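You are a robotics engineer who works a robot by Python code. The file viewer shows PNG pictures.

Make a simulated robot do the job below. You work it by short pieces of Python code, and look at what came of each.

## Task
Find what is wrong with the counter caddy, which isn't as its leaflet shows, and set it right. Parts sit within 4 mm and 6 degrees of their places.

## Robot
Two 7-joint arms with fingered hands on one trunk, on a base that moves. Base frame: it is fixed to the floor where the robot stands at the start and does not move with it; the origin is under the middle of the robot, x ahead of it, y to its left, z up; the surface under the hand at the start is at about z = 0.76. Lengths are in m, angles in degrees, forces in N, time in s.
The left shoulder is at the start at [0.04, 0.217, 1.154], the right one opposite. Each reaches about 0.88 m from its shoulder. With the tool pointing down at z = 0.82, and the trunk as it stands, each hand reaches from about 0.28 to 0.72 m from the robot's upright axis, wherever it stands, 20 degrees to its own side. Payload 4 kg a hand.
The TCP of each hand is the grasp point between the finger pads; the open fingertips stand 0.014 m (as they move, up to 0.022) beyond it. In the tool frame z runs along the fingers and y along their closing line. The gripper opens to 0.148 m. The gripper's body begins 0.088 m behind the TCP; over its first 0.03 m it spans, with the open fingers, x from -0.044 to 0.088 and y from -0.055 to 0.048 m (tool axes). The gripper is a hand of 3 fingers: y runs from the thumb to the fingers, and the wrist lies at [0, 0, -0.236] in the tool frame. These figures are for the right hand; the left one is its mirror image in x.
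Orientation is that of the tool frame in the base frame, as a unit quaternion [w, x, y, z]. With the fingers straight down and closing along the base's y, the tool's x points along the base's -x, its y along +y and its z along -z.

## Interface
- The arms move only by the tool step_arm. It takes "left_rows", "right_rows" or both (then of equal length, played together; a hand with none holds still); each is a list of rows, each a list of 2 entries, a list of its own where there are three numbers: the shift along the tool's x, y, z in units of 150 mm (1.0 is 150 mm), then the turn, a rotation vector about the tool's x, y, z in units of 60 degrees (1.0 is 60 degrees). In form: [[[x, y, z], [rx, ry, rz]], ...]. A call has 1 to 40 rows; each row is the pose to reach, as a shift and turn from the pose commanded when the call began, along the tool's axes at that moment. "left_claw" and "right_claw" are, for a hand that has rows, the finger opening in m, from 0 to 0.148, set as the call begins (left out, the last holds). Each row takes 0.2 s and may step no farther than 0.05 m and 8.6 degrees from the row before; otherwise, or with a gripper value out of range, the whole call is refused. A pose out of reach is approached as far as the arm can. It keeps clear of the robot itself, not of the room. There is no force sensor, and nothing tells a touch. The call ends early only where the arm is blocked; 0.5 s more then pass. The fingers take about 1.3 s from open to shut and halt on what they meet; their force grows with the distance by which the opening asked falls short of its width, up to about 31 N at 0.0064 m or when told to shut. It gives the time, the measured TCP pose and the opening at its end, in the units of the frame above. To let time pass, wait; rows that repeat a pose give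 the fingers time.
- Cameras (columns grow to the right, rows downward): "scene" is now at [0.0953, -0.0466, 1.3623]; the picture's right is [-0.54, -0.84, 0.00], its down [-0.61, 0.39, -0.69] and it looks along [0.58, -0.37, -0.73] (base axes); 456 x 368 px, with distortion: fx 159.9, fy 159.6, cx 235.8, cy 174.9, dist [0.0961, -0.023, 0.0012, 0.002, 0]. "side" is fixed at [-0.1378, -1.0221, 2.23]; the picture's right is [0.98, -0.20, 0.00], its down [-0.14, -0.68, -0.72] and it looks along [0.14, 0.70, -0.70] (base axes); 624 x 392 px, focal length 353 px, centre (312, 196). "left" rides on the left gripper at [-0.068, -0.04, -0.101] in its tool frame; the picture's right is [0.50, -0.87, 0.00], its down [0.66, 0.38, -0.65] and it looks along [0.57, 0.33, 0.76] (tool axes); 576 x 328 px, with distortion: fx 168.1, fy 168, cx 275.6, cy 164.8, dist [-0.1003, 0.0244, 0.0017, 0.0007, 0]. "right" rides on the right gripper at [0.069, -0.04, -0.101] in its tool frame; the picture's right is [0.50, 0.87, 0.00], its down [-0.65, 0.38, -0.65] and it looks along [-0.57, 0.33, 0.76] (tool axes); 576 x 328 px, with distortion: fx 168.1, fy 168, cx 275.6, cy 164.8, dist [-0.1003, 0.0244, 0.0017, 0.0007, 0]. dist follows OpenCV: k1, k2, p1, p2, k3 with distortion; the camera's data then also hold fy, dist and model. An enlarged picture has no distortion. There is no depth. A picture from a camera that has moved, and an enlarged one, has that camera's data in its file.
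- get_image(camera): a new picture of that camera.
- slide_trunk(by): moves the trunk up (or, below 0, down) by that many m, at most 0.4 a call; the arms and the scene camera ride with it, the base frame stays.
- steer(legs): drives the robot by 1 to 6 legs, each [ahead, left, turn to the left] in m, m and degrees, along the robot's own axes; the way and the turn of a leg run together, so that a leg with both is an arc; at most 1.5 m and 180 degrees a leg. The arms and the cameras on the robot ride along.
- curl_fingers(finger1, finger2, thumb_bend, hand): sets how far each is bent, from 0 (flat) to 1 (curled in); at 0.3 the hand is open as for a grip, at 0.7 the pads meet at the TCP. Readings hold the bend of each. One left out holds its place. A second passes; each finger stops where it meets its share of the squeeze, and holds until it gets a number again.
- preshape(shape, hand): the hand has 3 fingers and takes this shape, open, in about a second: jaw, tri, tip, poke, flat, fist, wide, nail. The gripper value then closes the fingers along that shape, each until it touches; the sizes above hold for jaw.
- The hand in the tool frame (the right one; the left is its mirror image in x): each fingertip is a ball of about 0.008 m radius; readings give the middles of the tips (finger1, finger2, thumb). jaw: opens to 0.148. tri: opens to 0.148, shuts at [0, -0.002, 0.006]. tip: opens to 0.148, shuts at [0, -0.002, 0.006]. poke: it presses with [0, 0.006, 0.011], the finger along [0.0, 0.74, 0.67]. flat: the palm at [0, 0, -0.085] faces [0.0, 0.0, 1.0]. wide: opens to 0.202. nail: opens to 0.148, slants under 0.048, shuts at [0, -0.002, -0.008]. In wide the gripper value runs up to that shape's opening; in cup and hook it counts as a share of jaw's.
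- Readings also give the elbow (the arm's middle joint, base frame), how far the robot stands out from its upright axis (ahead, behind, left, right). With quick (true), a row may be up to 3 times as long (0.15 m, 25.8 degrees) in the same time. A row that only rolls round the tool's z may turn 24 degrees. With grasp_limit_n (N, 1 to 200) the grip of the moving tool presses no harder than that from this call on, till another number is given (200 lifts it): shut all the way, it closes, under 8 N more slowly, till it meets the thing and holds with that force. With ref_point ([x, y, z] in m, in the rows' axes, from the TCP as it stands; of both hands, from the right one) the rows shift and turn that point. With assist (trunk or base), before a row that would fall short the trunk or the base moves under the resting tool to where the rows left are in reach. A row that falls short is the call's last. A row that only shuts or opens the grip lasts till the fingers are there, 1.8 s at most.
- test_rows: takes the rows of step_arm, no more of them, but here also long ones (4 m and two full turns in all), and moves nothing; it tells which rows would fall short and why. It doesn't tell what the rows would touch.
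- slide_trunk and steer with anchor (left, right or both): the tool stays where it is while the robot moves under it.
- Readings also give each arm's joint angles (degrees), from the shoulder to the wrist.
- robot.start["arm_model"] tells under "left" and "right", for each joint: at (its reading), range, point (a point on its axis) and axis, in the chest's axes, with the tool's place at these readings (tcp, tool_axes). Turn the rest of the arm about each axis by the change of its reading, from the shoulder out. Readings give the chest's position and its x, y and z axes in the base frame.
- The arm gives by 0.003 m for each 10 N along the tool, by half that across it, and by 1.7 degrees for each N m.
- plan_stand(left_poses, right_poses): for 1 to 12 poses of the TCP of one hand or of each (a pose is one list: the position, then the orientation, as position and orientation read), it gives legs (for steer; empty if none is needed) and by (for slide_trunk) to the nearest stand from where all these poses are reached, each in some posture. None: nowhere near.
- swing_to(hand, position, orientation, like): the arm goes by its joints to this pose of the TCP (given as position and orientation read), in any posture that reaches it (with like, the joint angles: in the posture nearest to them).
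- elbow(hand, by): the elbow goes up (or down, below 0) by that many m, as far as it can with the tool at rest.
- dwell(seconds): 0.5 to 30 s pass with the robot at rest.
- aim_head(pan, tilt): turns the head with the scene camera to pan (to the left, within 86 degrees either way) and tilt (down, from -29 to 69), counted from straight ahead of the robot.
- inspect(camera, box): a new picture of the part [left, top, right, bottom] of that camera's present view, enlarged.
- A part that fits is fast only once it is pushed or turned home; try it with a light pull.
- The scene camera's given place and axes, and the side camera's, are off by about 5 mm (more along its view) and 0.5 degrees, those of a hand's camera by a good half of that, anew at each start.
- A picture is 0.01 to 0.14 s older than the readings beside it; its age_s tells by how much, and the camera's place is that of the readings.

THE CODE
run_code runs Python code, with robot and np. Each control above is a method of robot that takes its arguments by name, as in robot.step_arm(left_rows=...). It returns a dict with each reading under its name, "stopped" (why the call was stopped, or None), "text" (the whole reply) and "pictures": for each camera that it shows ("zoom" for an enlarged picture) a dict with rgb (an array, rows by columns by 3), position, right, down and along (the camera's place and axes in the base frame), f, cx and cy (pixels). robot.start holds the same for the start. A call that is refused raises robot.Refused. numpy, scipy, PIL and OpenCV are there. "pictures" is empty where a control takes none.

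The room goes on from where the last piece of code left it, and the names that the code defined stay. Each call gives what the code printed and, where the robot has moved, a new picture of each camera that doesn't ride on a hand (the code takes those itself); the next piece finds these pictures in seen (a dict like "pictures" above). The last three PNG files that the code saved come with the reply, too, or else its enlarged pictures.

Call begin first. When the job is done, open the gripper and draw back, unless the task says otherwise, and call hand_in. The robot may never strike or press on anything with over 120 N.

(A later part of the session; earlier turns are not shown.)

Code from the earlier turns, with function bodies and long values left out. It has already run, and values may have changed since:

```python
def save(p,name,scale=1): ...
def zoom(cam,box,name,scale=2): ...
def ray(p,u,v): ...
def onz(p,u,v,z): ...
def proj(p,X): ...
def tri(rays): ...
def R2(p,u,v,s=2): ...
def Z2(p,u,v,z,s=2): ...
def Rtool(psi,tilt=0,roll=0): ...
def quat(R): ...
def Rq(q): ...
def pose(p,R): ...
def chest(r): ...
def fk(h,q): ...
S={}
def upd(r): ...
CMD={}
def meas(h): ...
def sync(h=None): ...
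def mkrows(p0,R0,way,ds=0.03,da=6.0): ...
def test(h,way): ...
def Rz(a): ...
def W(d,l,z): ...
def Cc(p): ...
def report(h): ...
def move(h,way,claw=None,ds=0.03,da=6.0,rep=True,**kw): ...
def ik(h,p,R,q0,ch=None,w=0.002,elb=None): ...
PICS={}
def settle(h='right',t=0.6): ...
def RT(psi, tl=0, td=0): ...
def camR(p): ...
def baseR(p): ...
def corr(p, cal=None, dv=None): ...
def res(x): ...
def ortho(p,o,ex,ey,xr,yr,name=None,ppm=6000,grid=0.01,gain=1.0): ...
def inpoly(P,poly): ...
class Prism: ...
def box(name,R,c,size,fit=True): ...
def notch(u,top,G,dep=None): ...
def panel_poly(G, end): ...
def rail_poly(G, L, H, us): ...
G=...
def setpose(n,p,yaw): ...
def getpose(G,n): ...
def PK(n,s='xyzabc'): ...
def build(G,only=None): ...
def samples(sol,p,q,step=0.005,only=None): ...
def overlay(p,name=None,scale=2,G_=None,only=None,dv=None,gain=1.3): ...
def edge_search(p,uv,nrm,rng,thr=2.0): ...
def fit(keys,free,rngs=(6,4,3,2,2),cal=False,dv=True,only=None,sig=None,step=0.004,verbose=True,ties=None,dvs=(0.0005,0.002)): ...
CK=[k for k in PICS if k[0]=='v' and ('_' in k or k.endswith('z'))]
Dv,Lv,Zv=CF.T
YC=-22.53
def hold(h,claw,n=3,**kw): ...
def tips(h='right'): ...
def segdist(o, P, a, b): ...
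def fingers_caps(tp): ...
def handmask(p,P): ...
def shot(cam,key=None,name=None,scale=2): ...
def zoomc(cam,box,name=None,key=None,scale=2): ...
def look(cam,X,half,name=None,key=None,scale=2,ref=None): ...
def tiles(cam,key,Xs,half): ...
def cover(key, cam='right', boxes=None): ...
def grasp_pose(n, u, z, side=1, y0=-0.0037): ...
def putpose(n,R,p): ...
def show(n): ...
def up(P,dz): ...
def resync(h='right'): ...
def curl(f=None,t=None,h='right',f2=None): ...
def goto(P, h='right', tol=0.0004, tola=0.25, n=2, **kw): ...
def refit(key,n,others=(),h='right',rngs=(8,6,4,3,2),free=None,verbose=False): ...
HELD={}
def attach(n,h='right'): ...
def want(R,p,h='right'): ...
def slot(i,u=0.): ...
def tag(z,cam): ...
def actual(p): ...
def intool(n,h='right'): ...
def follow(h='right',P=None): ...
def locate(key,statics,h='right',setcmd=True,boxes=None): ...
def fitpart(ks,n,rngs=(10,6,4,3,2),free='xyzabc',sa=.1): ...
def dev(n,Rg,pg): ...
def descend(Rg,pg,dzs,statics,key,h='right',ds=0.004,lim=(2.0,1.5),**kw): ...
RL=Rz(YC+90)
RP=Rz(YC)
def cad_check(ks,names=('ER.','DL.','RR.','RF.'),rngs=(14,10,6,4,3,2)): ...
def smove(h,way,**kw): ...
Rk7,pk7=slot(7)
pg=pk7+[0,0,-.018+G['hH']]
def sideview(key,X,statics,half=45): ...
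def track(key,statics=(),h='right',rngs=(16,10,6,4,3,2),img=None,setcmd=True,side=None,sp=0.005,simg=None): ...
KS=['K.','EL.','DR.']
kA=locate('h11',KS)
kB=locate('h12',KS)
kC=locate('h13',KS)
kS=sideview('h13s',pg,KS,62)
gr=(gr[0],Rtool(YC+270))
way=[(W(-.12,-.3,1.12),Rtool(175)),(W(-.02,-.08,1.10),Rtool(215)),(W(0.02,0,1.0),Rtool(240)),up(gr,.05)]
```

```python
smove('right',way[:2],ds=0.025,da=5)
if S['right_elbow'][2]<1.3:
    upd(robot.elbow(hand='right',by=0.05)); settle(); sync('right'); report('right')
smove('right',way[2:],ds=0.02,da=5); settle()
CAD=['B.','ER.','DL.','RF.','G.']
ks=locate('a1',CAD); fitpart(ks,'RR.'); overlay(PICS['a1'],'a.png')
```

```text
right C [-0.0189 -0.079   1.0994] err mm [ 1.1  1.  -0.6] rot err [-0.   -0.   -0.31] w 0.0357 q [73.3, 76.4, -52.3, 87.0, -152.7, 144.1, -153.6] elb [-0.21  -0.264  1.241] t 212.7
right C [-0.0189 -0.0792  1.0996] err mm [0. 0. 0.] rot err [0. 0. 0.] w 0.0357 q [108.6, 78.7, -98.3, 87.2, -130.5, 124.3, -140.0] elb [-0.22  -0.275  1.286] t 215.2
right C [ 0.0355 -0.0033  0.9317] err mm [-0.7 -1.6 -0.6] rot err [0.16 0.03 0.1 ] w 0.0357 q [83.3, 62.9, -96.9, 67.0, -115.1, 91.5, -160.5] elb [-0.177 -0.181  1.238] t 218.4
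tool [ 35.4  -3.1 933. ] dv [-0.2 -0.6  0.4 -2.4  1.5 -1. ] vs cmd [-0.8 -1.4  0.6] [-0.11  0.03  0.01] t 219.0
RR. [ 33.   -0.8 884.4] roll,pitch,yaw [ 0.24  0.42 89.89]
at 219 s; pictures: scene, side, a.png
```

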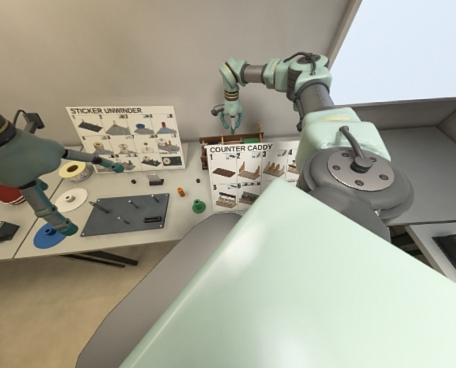

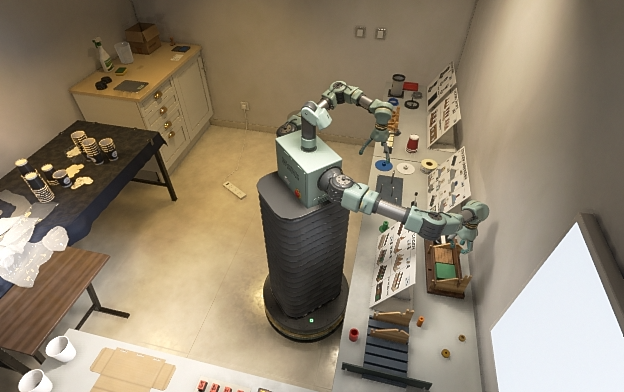

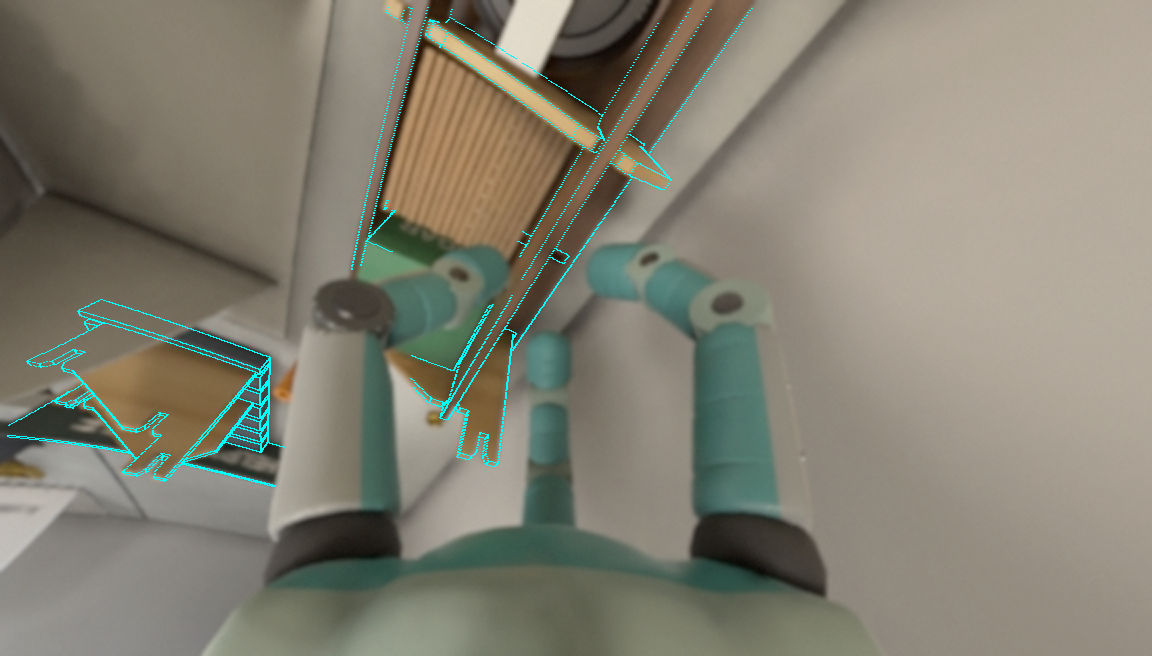

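```python
putpose('RR.',RL,W(.0329,-.001,.8846))
gr=grasp_pose('RR.',0,-.009,side=-1,y0=-0.0035)
smove('right',gr,ds=0.01); settle(); ks=locate('a2',CAD+['RR.']); move('right',gr,rep=False)
hold('right',0.0,n=5,grasp_limit_n=15); tips()
ks=locate('a3',CAD); attach('RR.')
CS=(W(0,0,.86),48)
track('a3',['B.','G.','RF.'],side=CS,sp=.001)
for dz in [.012,.014]:
    move('right',up(CMD['right'],dz),ds=0.004); settle()
    ks=track('a4',['B.','G.','RF.'],side=CS,sp=.001); cad_check(ks,('ER.','DL.'))
overlay(PICS['a4s'],'b.png'); overlay(PICS['a4'],'a.png')
```

```text
right C [ 0.0372 -0.0001  0.8815] err mm [ 0.8  0.9 -0.1] rot err [0.16 0.03 0.1 ] w 0.0357 q [76.4, 60.0, -95.6, 62.3, -112.4, 84.5, -159.6] elb [-0.175 -0.168  1.208] t 220.7
tool [ 36.7  -0.5 881.5] dv [-0.4  0.2 -0.2 -1.9  1.2 -0.5] vs cmd [ 0.3  0.5 -0.1] [-0.05  0.05  0.04] t 221.3
0.0058 [0.71, 0.71, 0.68] [[0.0062, 0.0045, 0.004], [-0.0049, 0.0046, 0.0047], [0.0002, -0.0122, 0.0056]]
tool [ 36.7  -1.1 881.1] dv [ 0.1 -0.1 -0.3 -2.5  2.3 -1.3] vs cmd [ 0.3 -0.1 -0.5] [-0.1  0.1  0. ] t 223.9
tool [ 36.6  -1.  881.1] dv [ 0.1 -0.  -0.3 -2.4  2.  -0.8] vs cmd [-0.   0.1 -0. ] [ 0.01 -0.01  0.03] t 223.9
RR. [ 32.7  -0.1 884. ] roll,pitch,yaw [-1.62  1.42 89.79]
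   in hand: turn [-1.6  -1.43  0.22] shift [ 0.9 -0.2  0.6] now [ 1.  -4.  -2.9]
right C [ 0.0366 -0.0007  0.8939] err mm [0.  0.3 0.8] rot err [ 0.18 -0.15  0.07] w 0.0058 q [78.0, 60.8, -95.9, 63.7, -113.2, 86.0, -159.5] elb [-0.178 -0.166  1.215] t 224.9
tool [ 36.7  -0.8 893.8] dv [-0.2  0.1 -0.3 -1.6  2.1 -1. ] vs cmd [0.  0.3 0.7] [-0.02  0.03 -0.03] t 225.5
RR. [ 32.6   1.  896.6] roll,pitch,yaw [-2.08  1.2  89.69]
   in hand: turn [-0.49  0.23  0.06] shift [ 0.8 -0.   0.2] now [ 1.8 -4.  -2.7]
ER. [  -0.  -149.4  845.3] roll,pitch,yaw [-0.72  0.33 -0.11]
DL. [ -0.3  50.  845.4] roll,pitch,yaw [-0.51  0.63  0.11]
right C [ 0.0371 -0.0001  0.9076] err mm [ 0.5  0.7 -0.2] rot err [ 0.26 -0.09  0.1 ] w 0.0056 q [79.9, 61.4, -96.3, 64.8, -113.8, 88.1, -159.9] elb [-0.179 -0.17   1.223] t 226.8
tool [ 36.7   0.8 908.3] dv [ 0.3  0.6  0.5 -0.3  0.1 -2.1] vs cmd [0.1 1.6 0.5] [ 0.15 -0.09 -0.07] t 227.4
RR. [ 32.8   2.2 911.3] roll,pitch,yaw [-2.2   0.71 89.73]
   in hand: turn [-0.03  0.35 -0.11] shift [-0.4  0.1 -0.3] now [ 1.4 -3.9 -3. ]
ER. [  -0.3 -150.   845.6] roll,pitch,yaw [0.31 0.56 0.35]
DL. [ -0.4  51.3 844.2] roll,pitch,yaw [-0.31  0.3   0.13]
at 227 s; pictures: scene, side, b.png, a.png
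```

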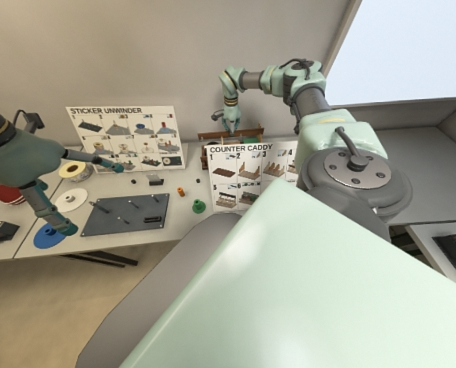

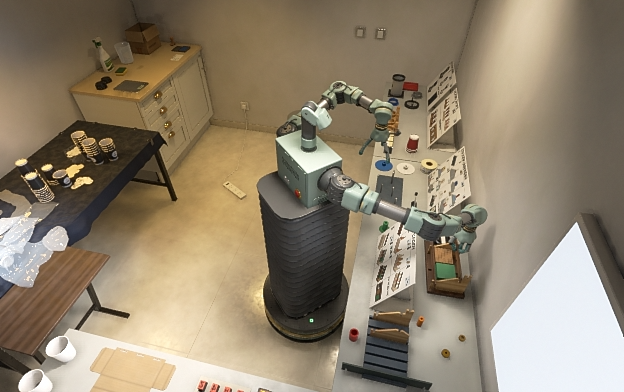

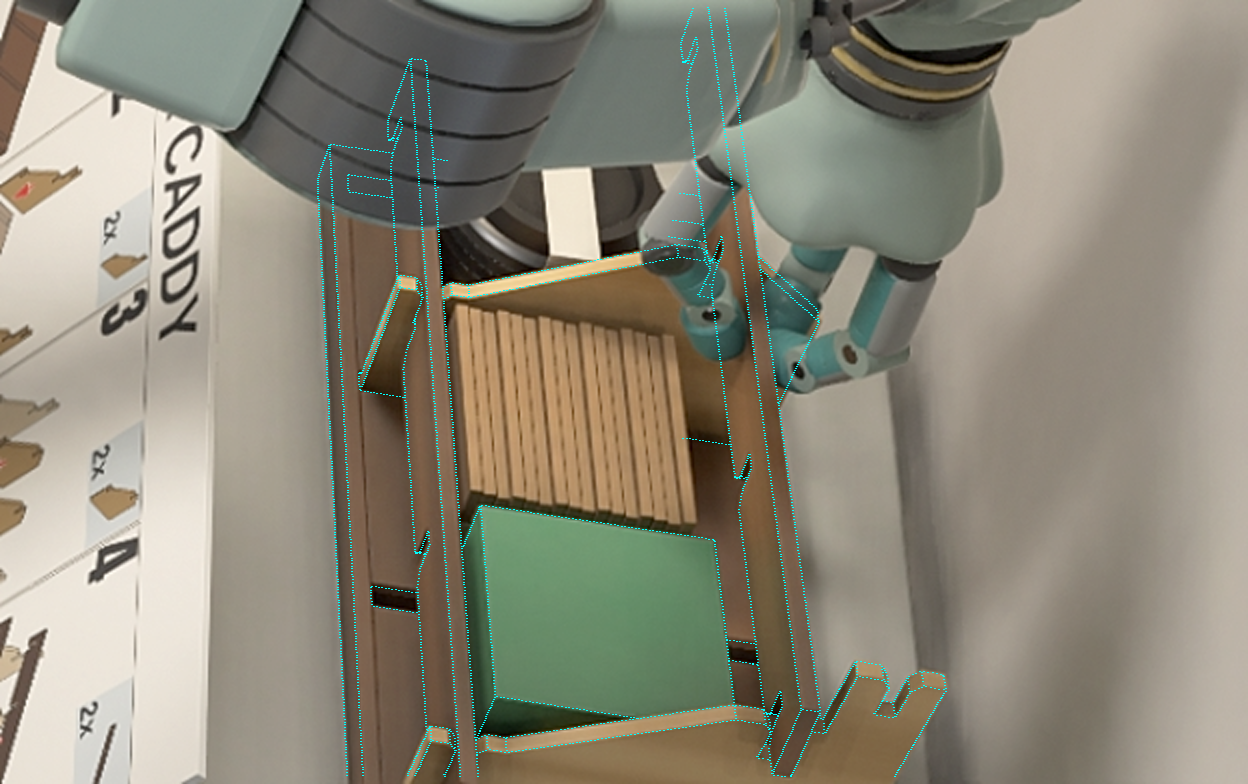

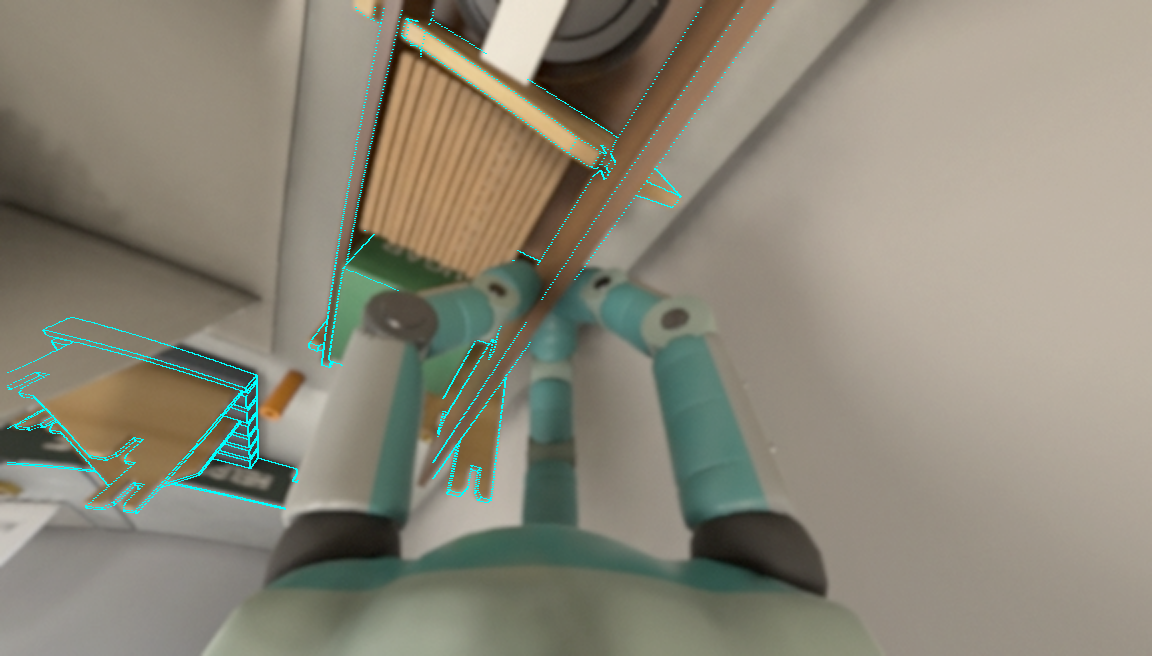

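```python
move('right',up(CMD['right'],.03),ds=0.006); settle()
ks=track('a5',['B.','G.','RF.'],side=CS,sp=.001); cad_check(ks,('ER.','DL.'))
G['rH']=.0395
Rk6,pk6=slot(6); pg=pk6+[0,0,-.018+G['rH']]
def to_rack(Rg,pg):
    smove('right',[(W(0.03,0,1.0),Rtool(246)),(W(0.0,-.02,1.10),Rtool(235)),(W(-.12,-.22,1.11),Rtool(195)),(W(-.23,-.5,1.10),Rtool(156)),want(Rg,pg+[0,0,.16])],ds=0.02,da=4)
    smove('right',want(Rg,pg+[0,0,.075]),ds=0.02); settle()
to_rack(Rk6,pg)
KS=['K.','EL.','DR.','H.']
ks=track('a6',KS,img='a.png',side=(pg,62),simg='b.png',sp=.001); dev('RR.',Rk6,pg+[0,0,.075])
```

```text
right C [0.0358 0.0001 0.9366] err mm [-0.9 -0.7 -1.7] rot err [0.12 0.   0.17] w 0.0056 q [84.0, 62.8, -97.0, 67.1, -115.4, 92.3, -160.7] elb [-0.176 -0.18   1.235] t 228.8
tool [ 36.   -0.6 937.6] dv [ 0.2  0.2  0.6 -0.4  0.2 -2.4] vs cmd [-0.7 -1.4 -0.7] [-0.01 -0.04  0.01] t 229.4
RR. [ 32.    0.9 941. ] roll,pitch,yaw [-2.26  0.98 89.63]
   in hand: turn [-0.03 -0.26  0.1 ] shift [ 0.1 -0.1 -0.4] now [ 1.5 -4.  -3.4]
ER. [  -0.1 -150.1  844.8] roll,pitch,yaw [-0.2   0.32 -0.53]
DL. [ -0.6  50.  844.7] roll,pitch,yaw [-0.08  0.27  0.11]
right C [-0.2611 -0.5477  0.9608] err mm [ 0.5  1.9 -2.7] rot err [ 0.33 -0.06 -0.05] w 0.0055 q [104.0, 137.3, -96.0, 75.6, -133.6, 110.1, -142.1] elb [-0.524 -0.44   1.199] t 239.6
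right C [-0.2636 -0.549   0.8761] err mm [-2.   0.6 -2.4] rot err [ 0.33 -0.06 -0.05] w 0.0055 q [113.6, 137.7, -107.3, 69.8, -133.8, 99.9, -140.7] elb [-0.516 -0.429  1.152] t 241.1
tool [-262.1 -549.8  876.9] dv [ 1.2 -0.5  0.7 -0.5 -0.1 -0.3] vs cmd [-0.5 -0.2 -1.6] [0.29 0.02 0.  ] t 241.7
RR. [-259.9 -545.2  883.1] roll,pitch,yaw [-0.4  -0.32 -2.57]
   in hand: turn [-0.7   0.35  0.13] shift [ 0.7 -0.9 -2.5] now [ 2.1 -4.9 -5.9]
   off target [0.1 0.6 1. ] [-0.4  -0.32 -0.15]
at 242 s; pictures: scene, side, a.png, b.png
```

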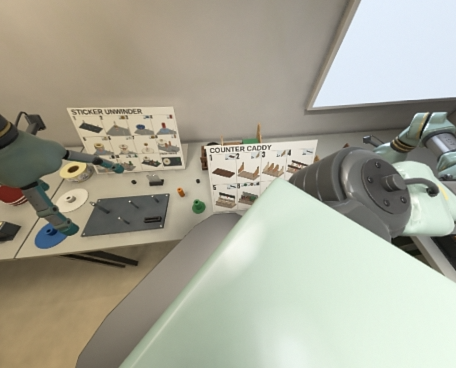

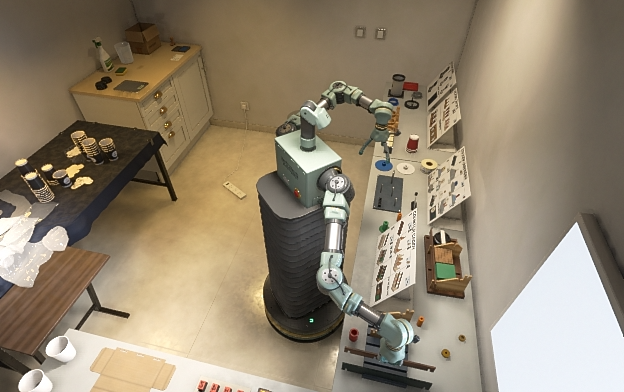

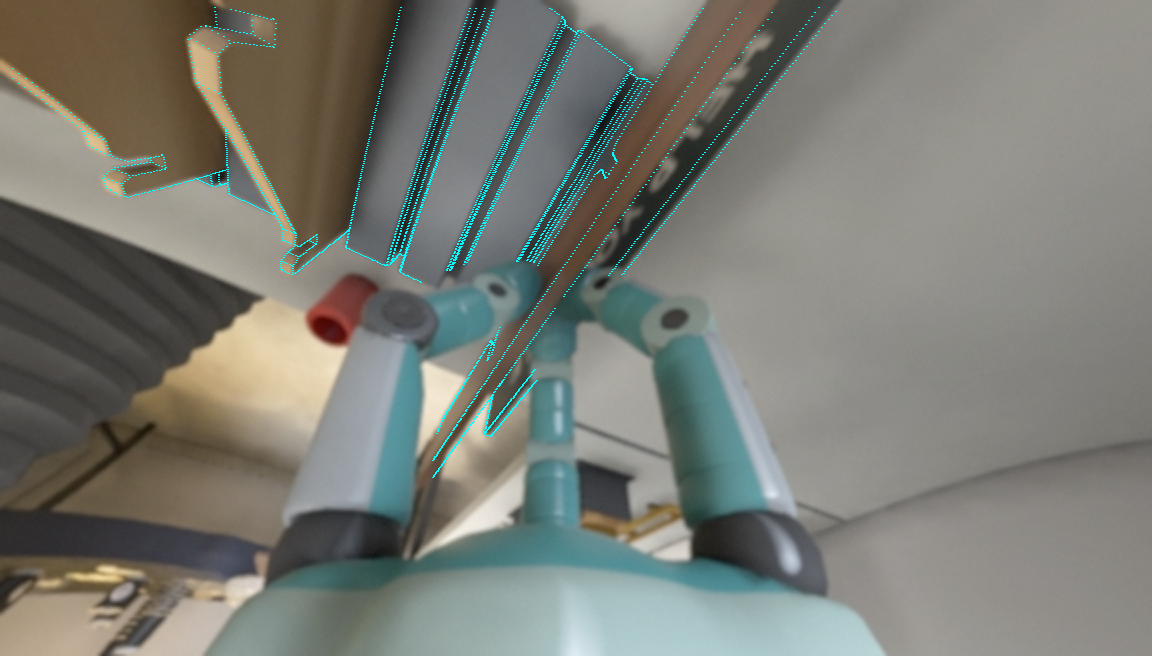

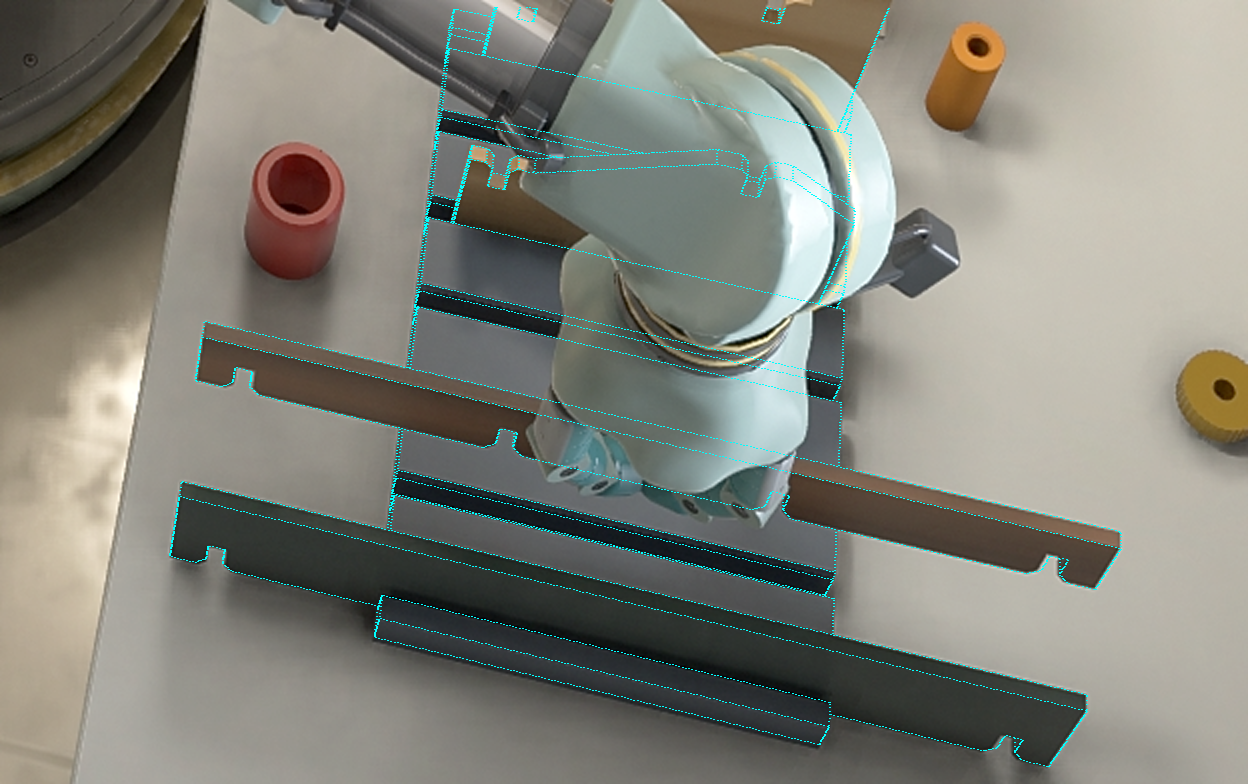

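```python
ok=descend(Rk6,pg,[.035,.023,.011,.002],KS,'a7',side=(pg,62),lim=(2.5,1.5),sp=.001,ds=0.008)
overlay(PICS['a7'],'a.png'); overlay(PICS['a7s'],'b.png')
```

```text
tool [-261.4 -550.3  836.1] dv [ 0.6 -0.   1.  -2.5  1.  -1.6] vs cmd [0.9 0.1 0.2] [-0.48 -0.22 -0.21] t 244.4
RR. [-259.1 -545.7  841.7] roll,pitch,yaw [-0.52 -0.09 -2.6 ]
   in hand: turn [-0.05 -0.15 -0.03] shift [0.1 0.  0.5] now [ 2.2 -4.9 -5.4]
   off target [ 0.9  0.1 -0.3] [-0.52 -0.09 -0.18]
tool [-261.5 -550.2  824.9] dv [ 0.2  0.2  1.7 -2.   1.2 -0.6] vs cmd [0.8 0.1 0.6] [0.31 0.11 0.18] t 245.8
RR. [-259.3 -545.8  830.5] roll,pitch,yaw [ 0.41  0.09 -2.22]
   in hand: turn [ 0.1   0.03 -0.02] shift [-0.1  0.   0.1] now [ 2.1 -4.9 -5.3]
   off target [0.7 0.  0.5] [0.41 0.09 0.2 ]
tool [-263.  -550.2  812.1] dv [ 0.4 -0.6  1.7 -2.8  1.1 -1.4] vs cmd [-0.8  0.1 -0.4] [-0.02  0.2   0.2 ] t 247.1
RR. [-260.6 -545.7  817.8] roll,pitch,yaw [-0.03  0.21 -2.23]
   in hand: turn [-0.01 -0.01  0.01] shift [ 0.2 -0.  -0.1] now [ 2.3 -4.9 -5.4]
   off target [-0.5  0.1 -0.3] [-0.03  0.21  0.19]
tool [-262.2 -550.3  803.9] dv [ 0.3 -0.8  0.7 -3.2  0.8 -1.6] vs cmd [ 0.2 -0.   0.5] [-0.15 -0.18 -0.29] t 248.3
RR. [-260.  -545.8  809.4] roll,pitch,yaw [-0.   -0.18 -2.71]
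   in hand: turn [ 0.14 -0.01  0.  ] shift [-0.2  0.1  0.1] now [ 2.1 -4.8 -5.3]
   off target [ 0.  -0.   0.3] [-0.   -0.18 -0.29]
at 248 s; pictures: scene, side, a.png, b.png
```

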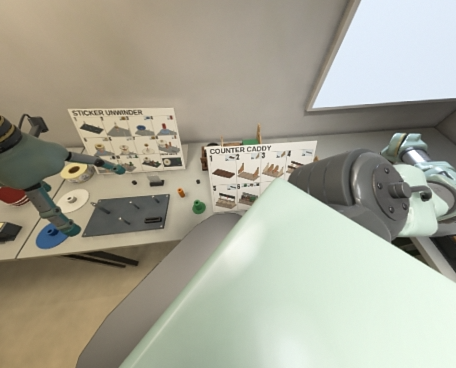

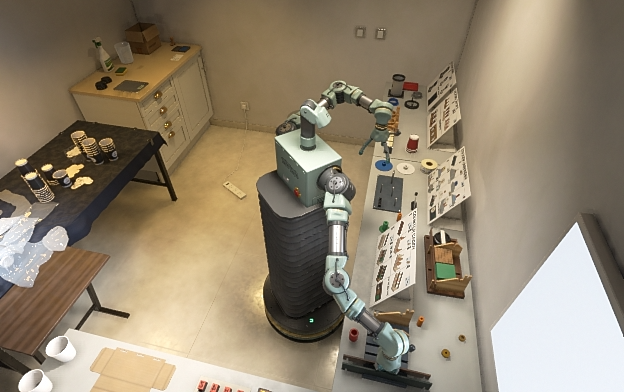

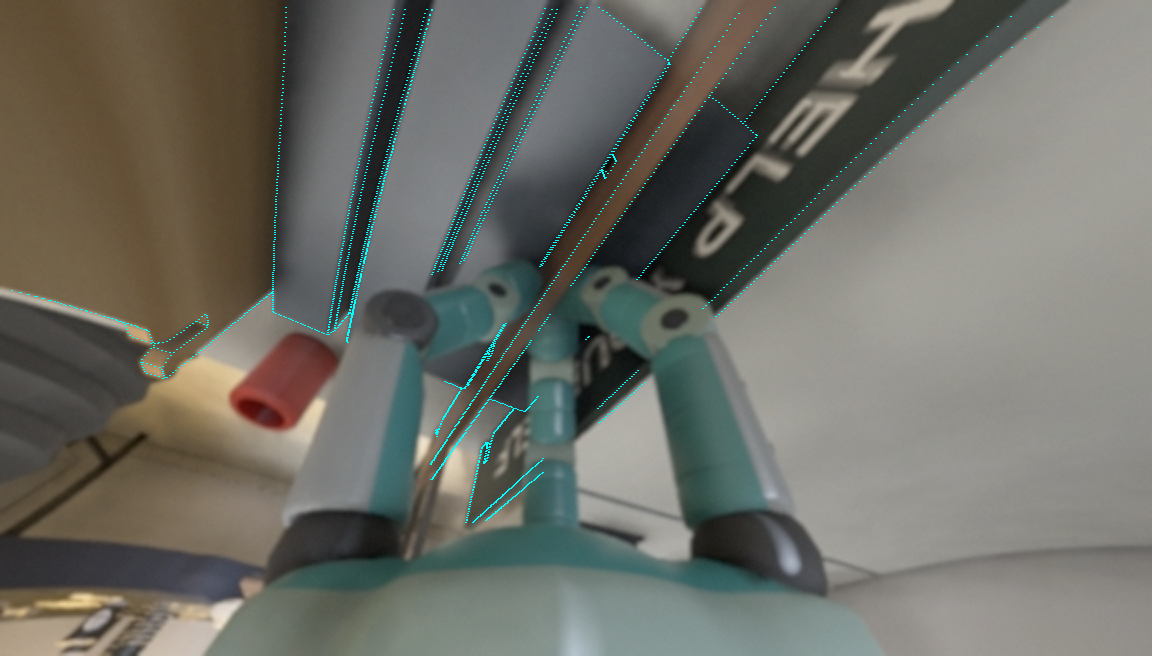

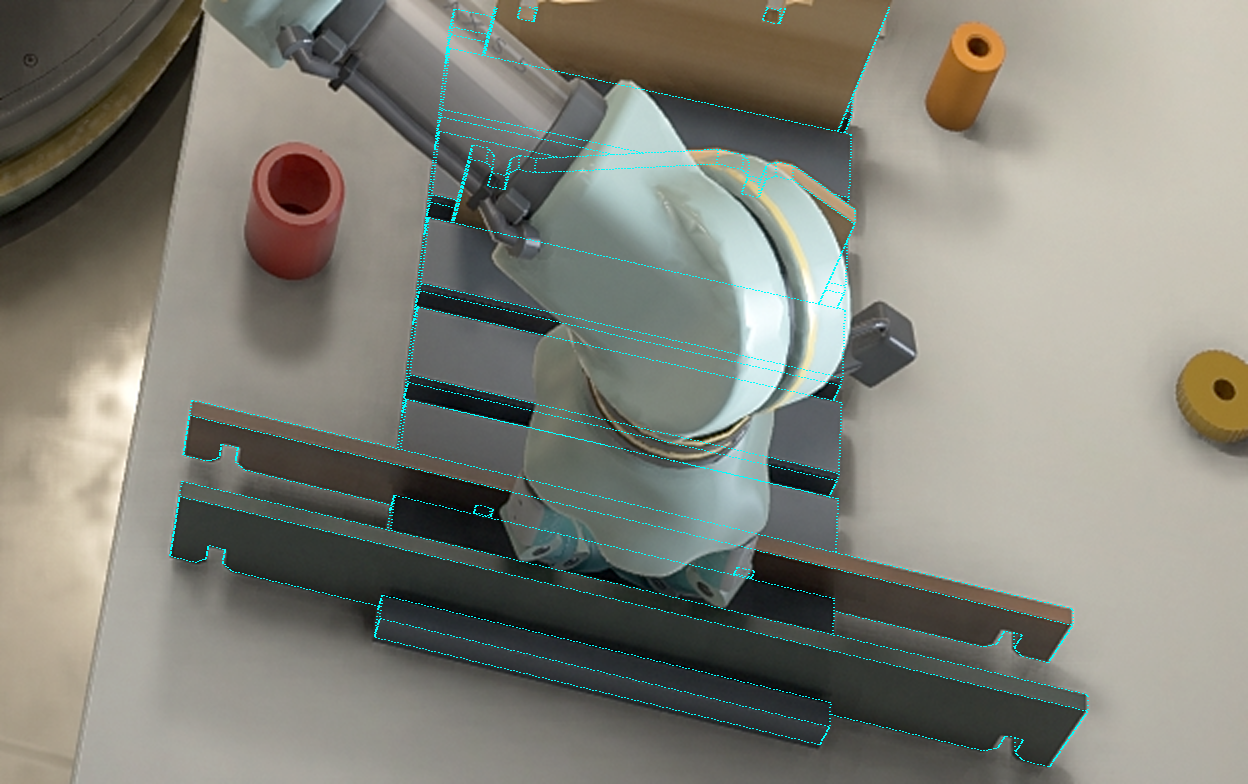

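```python
hold('right',0.018,n=3); HELD.pop('right'); tips()
move('right',up(CMD['right'],.03),ds=0.006,rep=False); move('right',up(CMD['right'],.06),ds=0.02); settle()
ks=locate('a8',KS); kS=sideview('a8s',pg,KS,62); fitpart(ks+[kS],'RR.'); fitpart(ks+[kS],'H.')
def to_caddy(psi):
    smove('right',[(W(-.24,-.52,1.0),Rtool(155)),(W(-.22,-.48,1.11),Rtool(155)),(W(-.12,-.3,1.12),Rtool(175)),(W(-.02,-.08,1.10),Rtool(min(psi,215)))],ds=0.025,da=5)
    if S['right_elbow'][2]<1.27:
        upd(robot.elbow(hand='right',by=0.05)); settle(); sync('right'); report('right')
to_caddy(158)
smove('right',[(W(-.02,0.02,0.97),Rtool(YC+180))],ds=0.02); settle()
CAD=['B.','ER.','DL.','RF.','G.']
ks=locate('s1',CAD); overlay(PICS['s1'],'a.png'); overlay(PICS['s1_1'],'b.png')
```

```text
0.0191 [0.66, 0.65, 0.65] [[0.0142, 0.01, 0.0051], [-0.0141, 0.009, 0.0048], [0.0006, -0.0172, 0.0059]]
right C [-0.2628 -0.5497  0.8916] err mm [-0.6  0.6 -2.3] rot err [ 0.17 -0.01  0.11] w 0.0191 q [108.9, 136.9, -107.0, 70.6, -128.6, 98.2, -139.1] elb [-0.517 -0.435  1.173] t 252.3
tool [-262.9 -550.7  893.3] dv [ 0.5 -0.8  1.9 -0.7  1.5 -1.1] vs cmd [-0.6 -0.4 -0.6] [ 0.11  0.07 -0.01] t 252.9
RR. [-259.8 -545.3  805.7] roll,pitch,yaw [-0.13 -0.01 -2.42]
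H. [-260.5 -582.9  827.3] roll,pitch,yaw [-0.18 -0.12 -2.38]
right C [-0.0193 -0.0802  1.0998] err mm [ 0.7 -0.2 -0.2] rot err [0.07 0.25 0.1 ] w 0.0191 q [74.8, 77.7, -57.6, 87.7, -145.6, 136.6, -91.0] elb [-0.218 -0.273  1.258] t 259.4
right C [-0.0191 -0.0798  1.0997] err mm [0. 0. 0.] rot err [0. 0. 0.] w 0.0191 q [74.8, 77.7, -57.6, 87.7, -145.6, 136.6, -91.0] elb [-0.218 -0.273  1.258] t 261.6
right C [-0.0202  0.0212  0.971 ] err mm [-0.2  1.2  1. ] rot err [-0.07 -0.25 -0.07] w 0.0191 q [58.6, 64.2, -54.5, 85.6, -143.4, 117.2, -70.3] elb [-0.194 -0.203  1.192] t 264.1
tool [-20.4  20.  970.6] dv [-0.3  0.2 -0.5 -1.2  2.   1.6] vs cmd [-0.4 -0.   0.6] [-0.16 -0.16  0.1 ] t 264.7
at 265 s; pictures: scene, side, a.png, b.png
```

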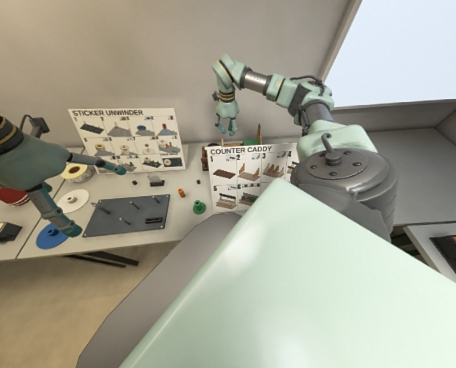

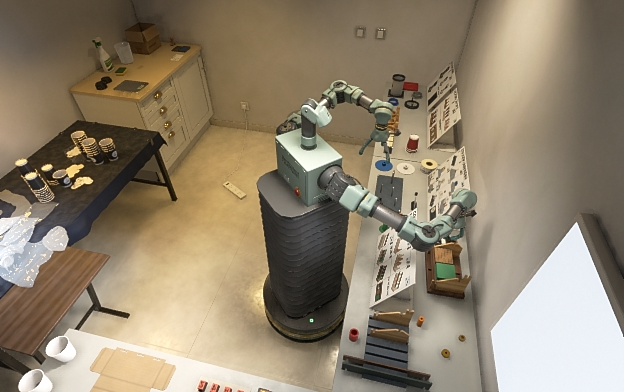

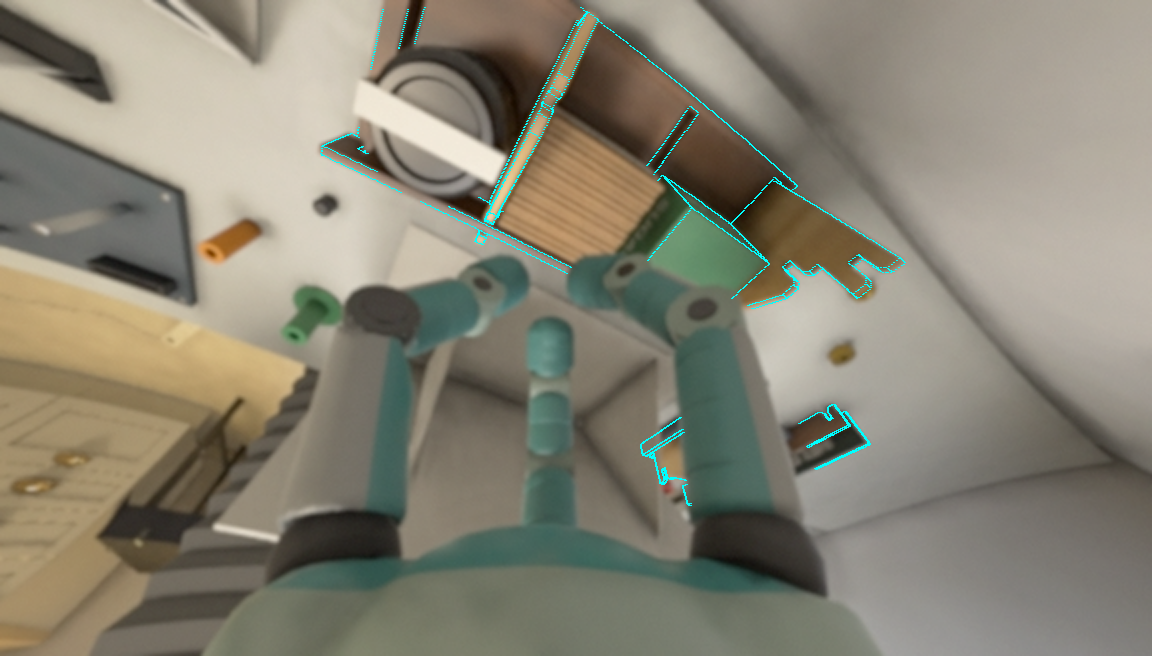

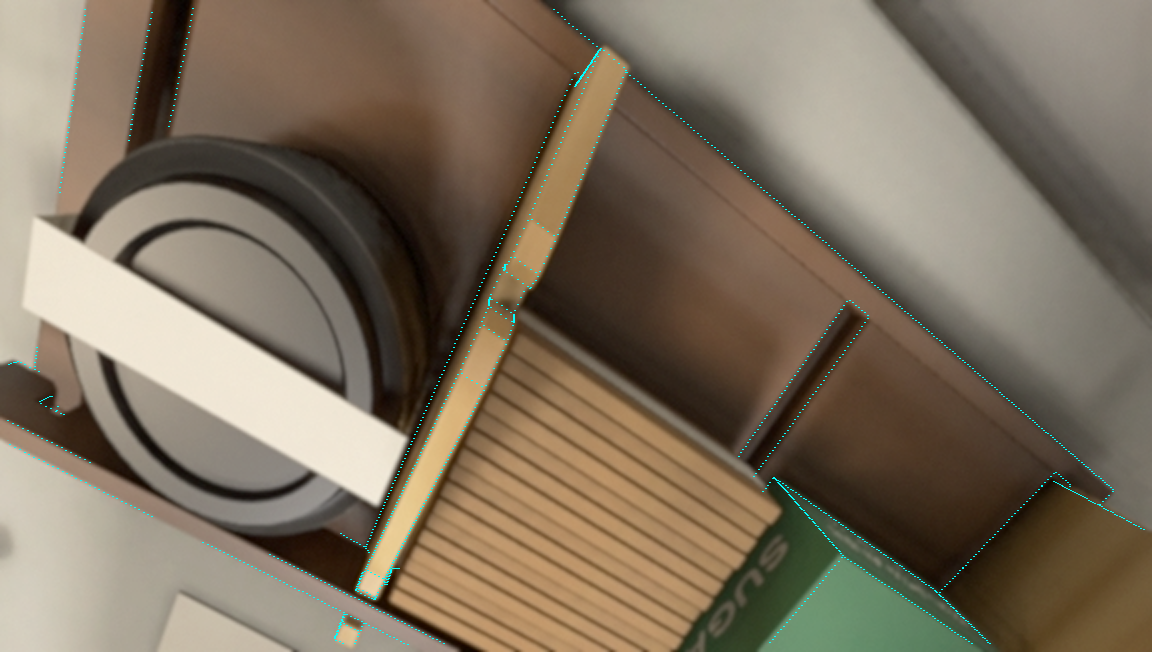

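```python
r=upd(robot.elbow(hand='right',by=0.06)); print(r['text'][:300]); settle(); sync('right'); report('right')
_build0=build
def build(G,only=None):
    out=_build0(G,only)
    for s in out:
        if s.name=='S.': s.fit=True
    return out
putpose('S.',RP,W(-.0147,0,.845)); G['sD']=.080; G['sL']=.085
ks2=locate('s2',CAD)
olds=[k for k in CK]
Gsave=dict(G)
# earlier views: put the rails as they were then, only as things that hide
putpose('RR.',RL,W(.033,.004,.8844))
fit(olds,PK('S.','xyzc')+['sD','sL'],rngs=(4,3,2),dv=False,only=['S.']); show('S.')
for k in PK('RR.'): G[k]=Gsave[k]
fit(ks+ks2+olds,PK('S.','xyzc')+['sD','sL'],rngs=(3,2),dv=False,only=['S.']); show('S.')
overlay(PICS['s2_1'],'a.png'); overlay(PICS['v3_1'],'b.png',only=['S.','G.'])
```

```text
clock: 266.1
left_position: [0.488, 0.333, 1.1282]
left_orientation: [-0.001, -0.174, 0.985, 0.0]
left_grip_width: 0.1478
left_shape: jaw
left_bend: [0.3, 0.3, 0.3]
left_fingertips: [[-0.0716, 0.0413, 0.0055], [0.0702, 0.0412, 0.0059], [-0.0002, -0.0816, 0.0061]]
left_joint angles: [105.4, 17.6, -91
right C [-0.02    0.0211  0.9711] err mm [0. 0. 0.] rot err [0. 0. 0.] w 0.0191 q [81.2, 67.4, -87.6, 85.7, -124.5, 100.9, -60.2] elb [-0.186 -0.207  1.239] t 266.7
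tool [-20.4  19.8 970.7] dv [-0.4  0.2 -0.4 -1.3  1.6  1.6] vs cmd [-0.4 -1.3 -0.4] [-0.09  0.06  0.17] t 266.7
n 904 median px 0.25
{'S.x': np.float64(688.92), 'S.y': np.float64(-157.87), 'S.z': np.float64(845.46), 'S.c': np.float64(-22.47), 'sD': np.float64(79.67), 'sL': np.float64(85.73)}
S. [-14.7  -0.6 845.5] roll,pitch,yaw [0.   0.   0.06]
n 1167 median px 0.34
{'S.x': np.float64(688.87), 'S.y': np.float64(-157.79), 'S.z': np.float64(845.7), 'S.c': np.float64(-22.4), 'sD': np.float64(79.55), 'sL': np.float64(85.78)}
S. [-14.8  -0.6 845.7] roll,pitch,yaw [0.   0.   0.13]
at 267 s; pictures: scene, side, a.png, b.png
```

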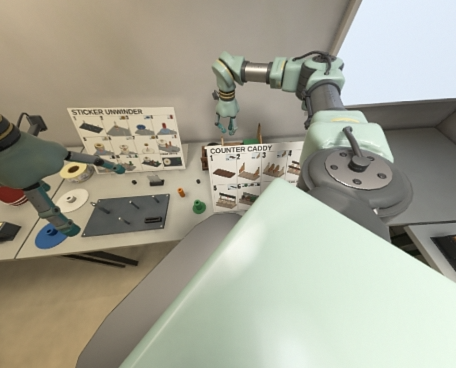

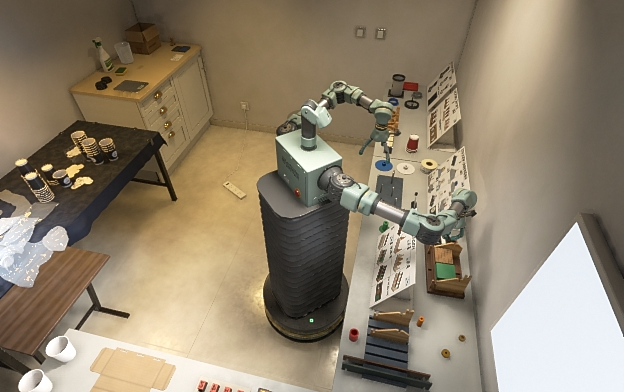

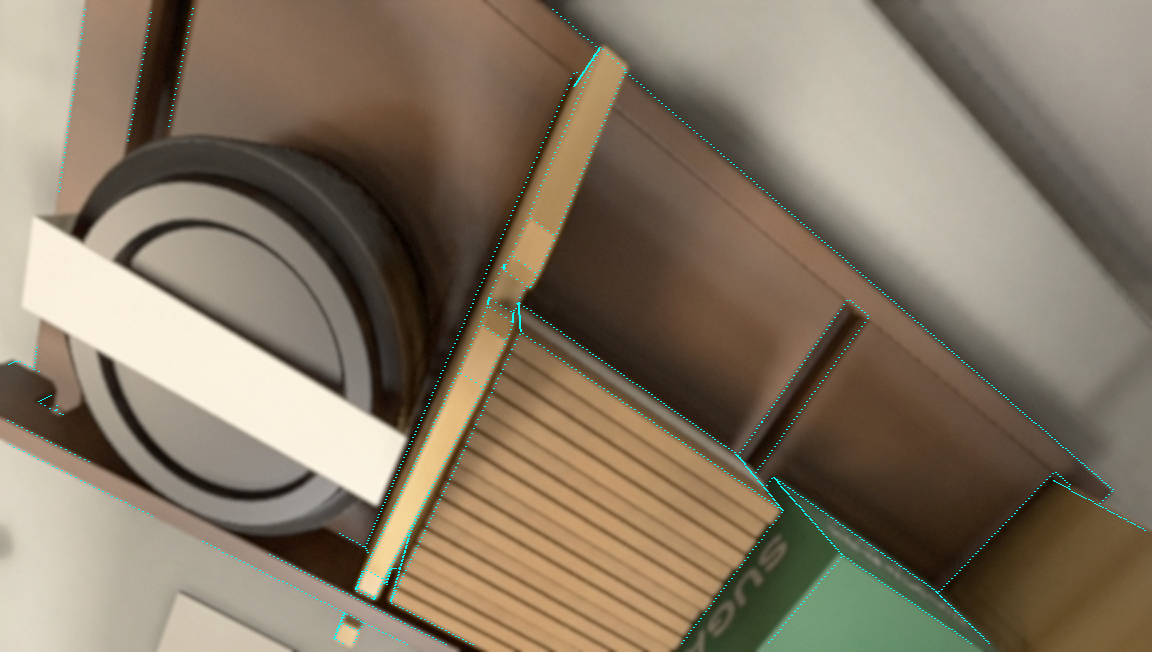

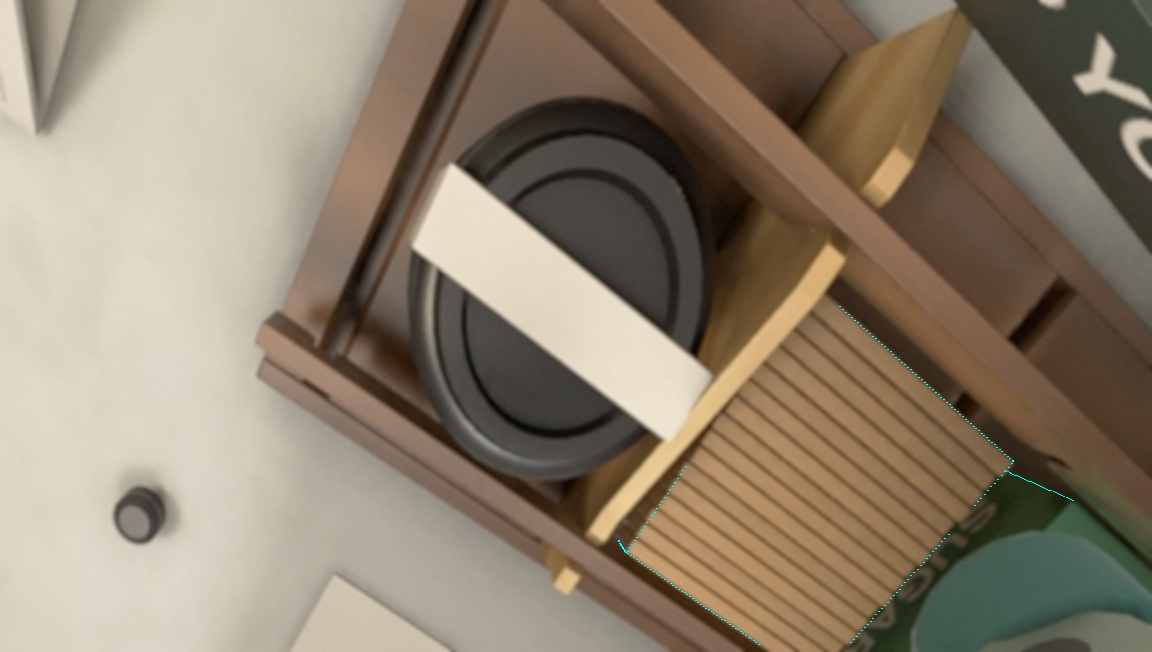

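```python
S0=getpose(G,'S.'); Gr0=getpose(G,'G.')
RR_=Rtool(YC+270)
smove('right',[(W(-.021,-.0006,0.93),RR_),(W(-.021,-.0006,0.868),RR_)],claw=0.028,ds=0.015,da=5); settle()
ks=locate('s3',CAD+['S.']); tips()
move('right',(W(-.021,-.0006,0.857),RR_),ds=0.003); settle(); ks=locate('s4',CAD+['S.'],setcmd=False); tips()
move('right',(W(-.011,-.0006,0.857),RR_),ds=0.002); settle(); ks=locate('s5',CAD,setcmd=False); tips()
putpose('S.',S0[0],S0[1]+Dv*.006); kS=sideview('s5s',CS[0],CAD,40)
overlay(PICS['s5'],'a.png'); overlay(PICS['s5s'],'b.png')
```

```text
right C [-0.0224  0.0006  0.8681] err mm [-1.4  1.2  0.1] rot err [ 0.32  0.06 -0.15] w 0.0288 q [73.1, 66.1, -95.3, 80.4, -116.6, 80.4, -144.7] elb [-0.189 -0.207  1.213] t 271.9
tool [-20.4   0.7 867.7] dv [-0.  -0.3  0.4 -3.   1.2  0.1] vs cmd [ 0.6  1.3 -0.3] [ 0.13 -0.06 -0.21] t 272.5
0.0288 [0.63, 0.62, 0.62] [[0.0188, 0.0107, 0.0044], [-0.0192, 0.0113, 0.0064], [-0.0005, -0.0225, 0.0056]]
right C [-0.0208 -0.0008  0.8609] err mm [ 0.2 -0.2  3.9] rot err [ 0.35 -0.1  -0.22] w 0.0292 q [71.9, 65.7, -95.2, 79.5, -116.2, 79.0, -144.7] elb [-0.187 -0.203  1.21 ] t 273.6
tool [-20.5  -0.4 861.2] dv [-0.   0.9 -0.  -2.6  2.   0.2] vs cmd [0.5 0.2 4.2] [ 0.16 -0.01 -0.26] t 274.2
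0.0281 [0.63, 0.63, 0.62] [[0.0188, 0.0107, 0.0044], [-0.0192, 0.0113, 0.0064], [-0.0005, -0.0225, 0.0056]]
right C [-0.0111 -0.0001  0.8596] err mm [-0.1  0.5  2.6] rot err [ 0.25 -0.03  0.1 ] w 0.03 q [72.1, 64.5, -95.1, 76.0, -114.9, 79.4, -147.7] elb [-0.189 -0.197  1.207] t 275.7
tool [-11.   -0.9 858.9] dv [-0.4  0.2 -0.3 -1.2  2.1 -1. ] vs cmd [ 0.  -0.3  1.9] [0.2  0.16 0.11] t 276.3
0.0255 [0.69, 0.69, 0.64] [[0.0106, 0.0074, 0.0025], [-0.0115, 0.0054, 0.0025], [-0.001, -0.0156, 0.0027]]
at 276 s; pictures: scene, side, a.png, b.png
```

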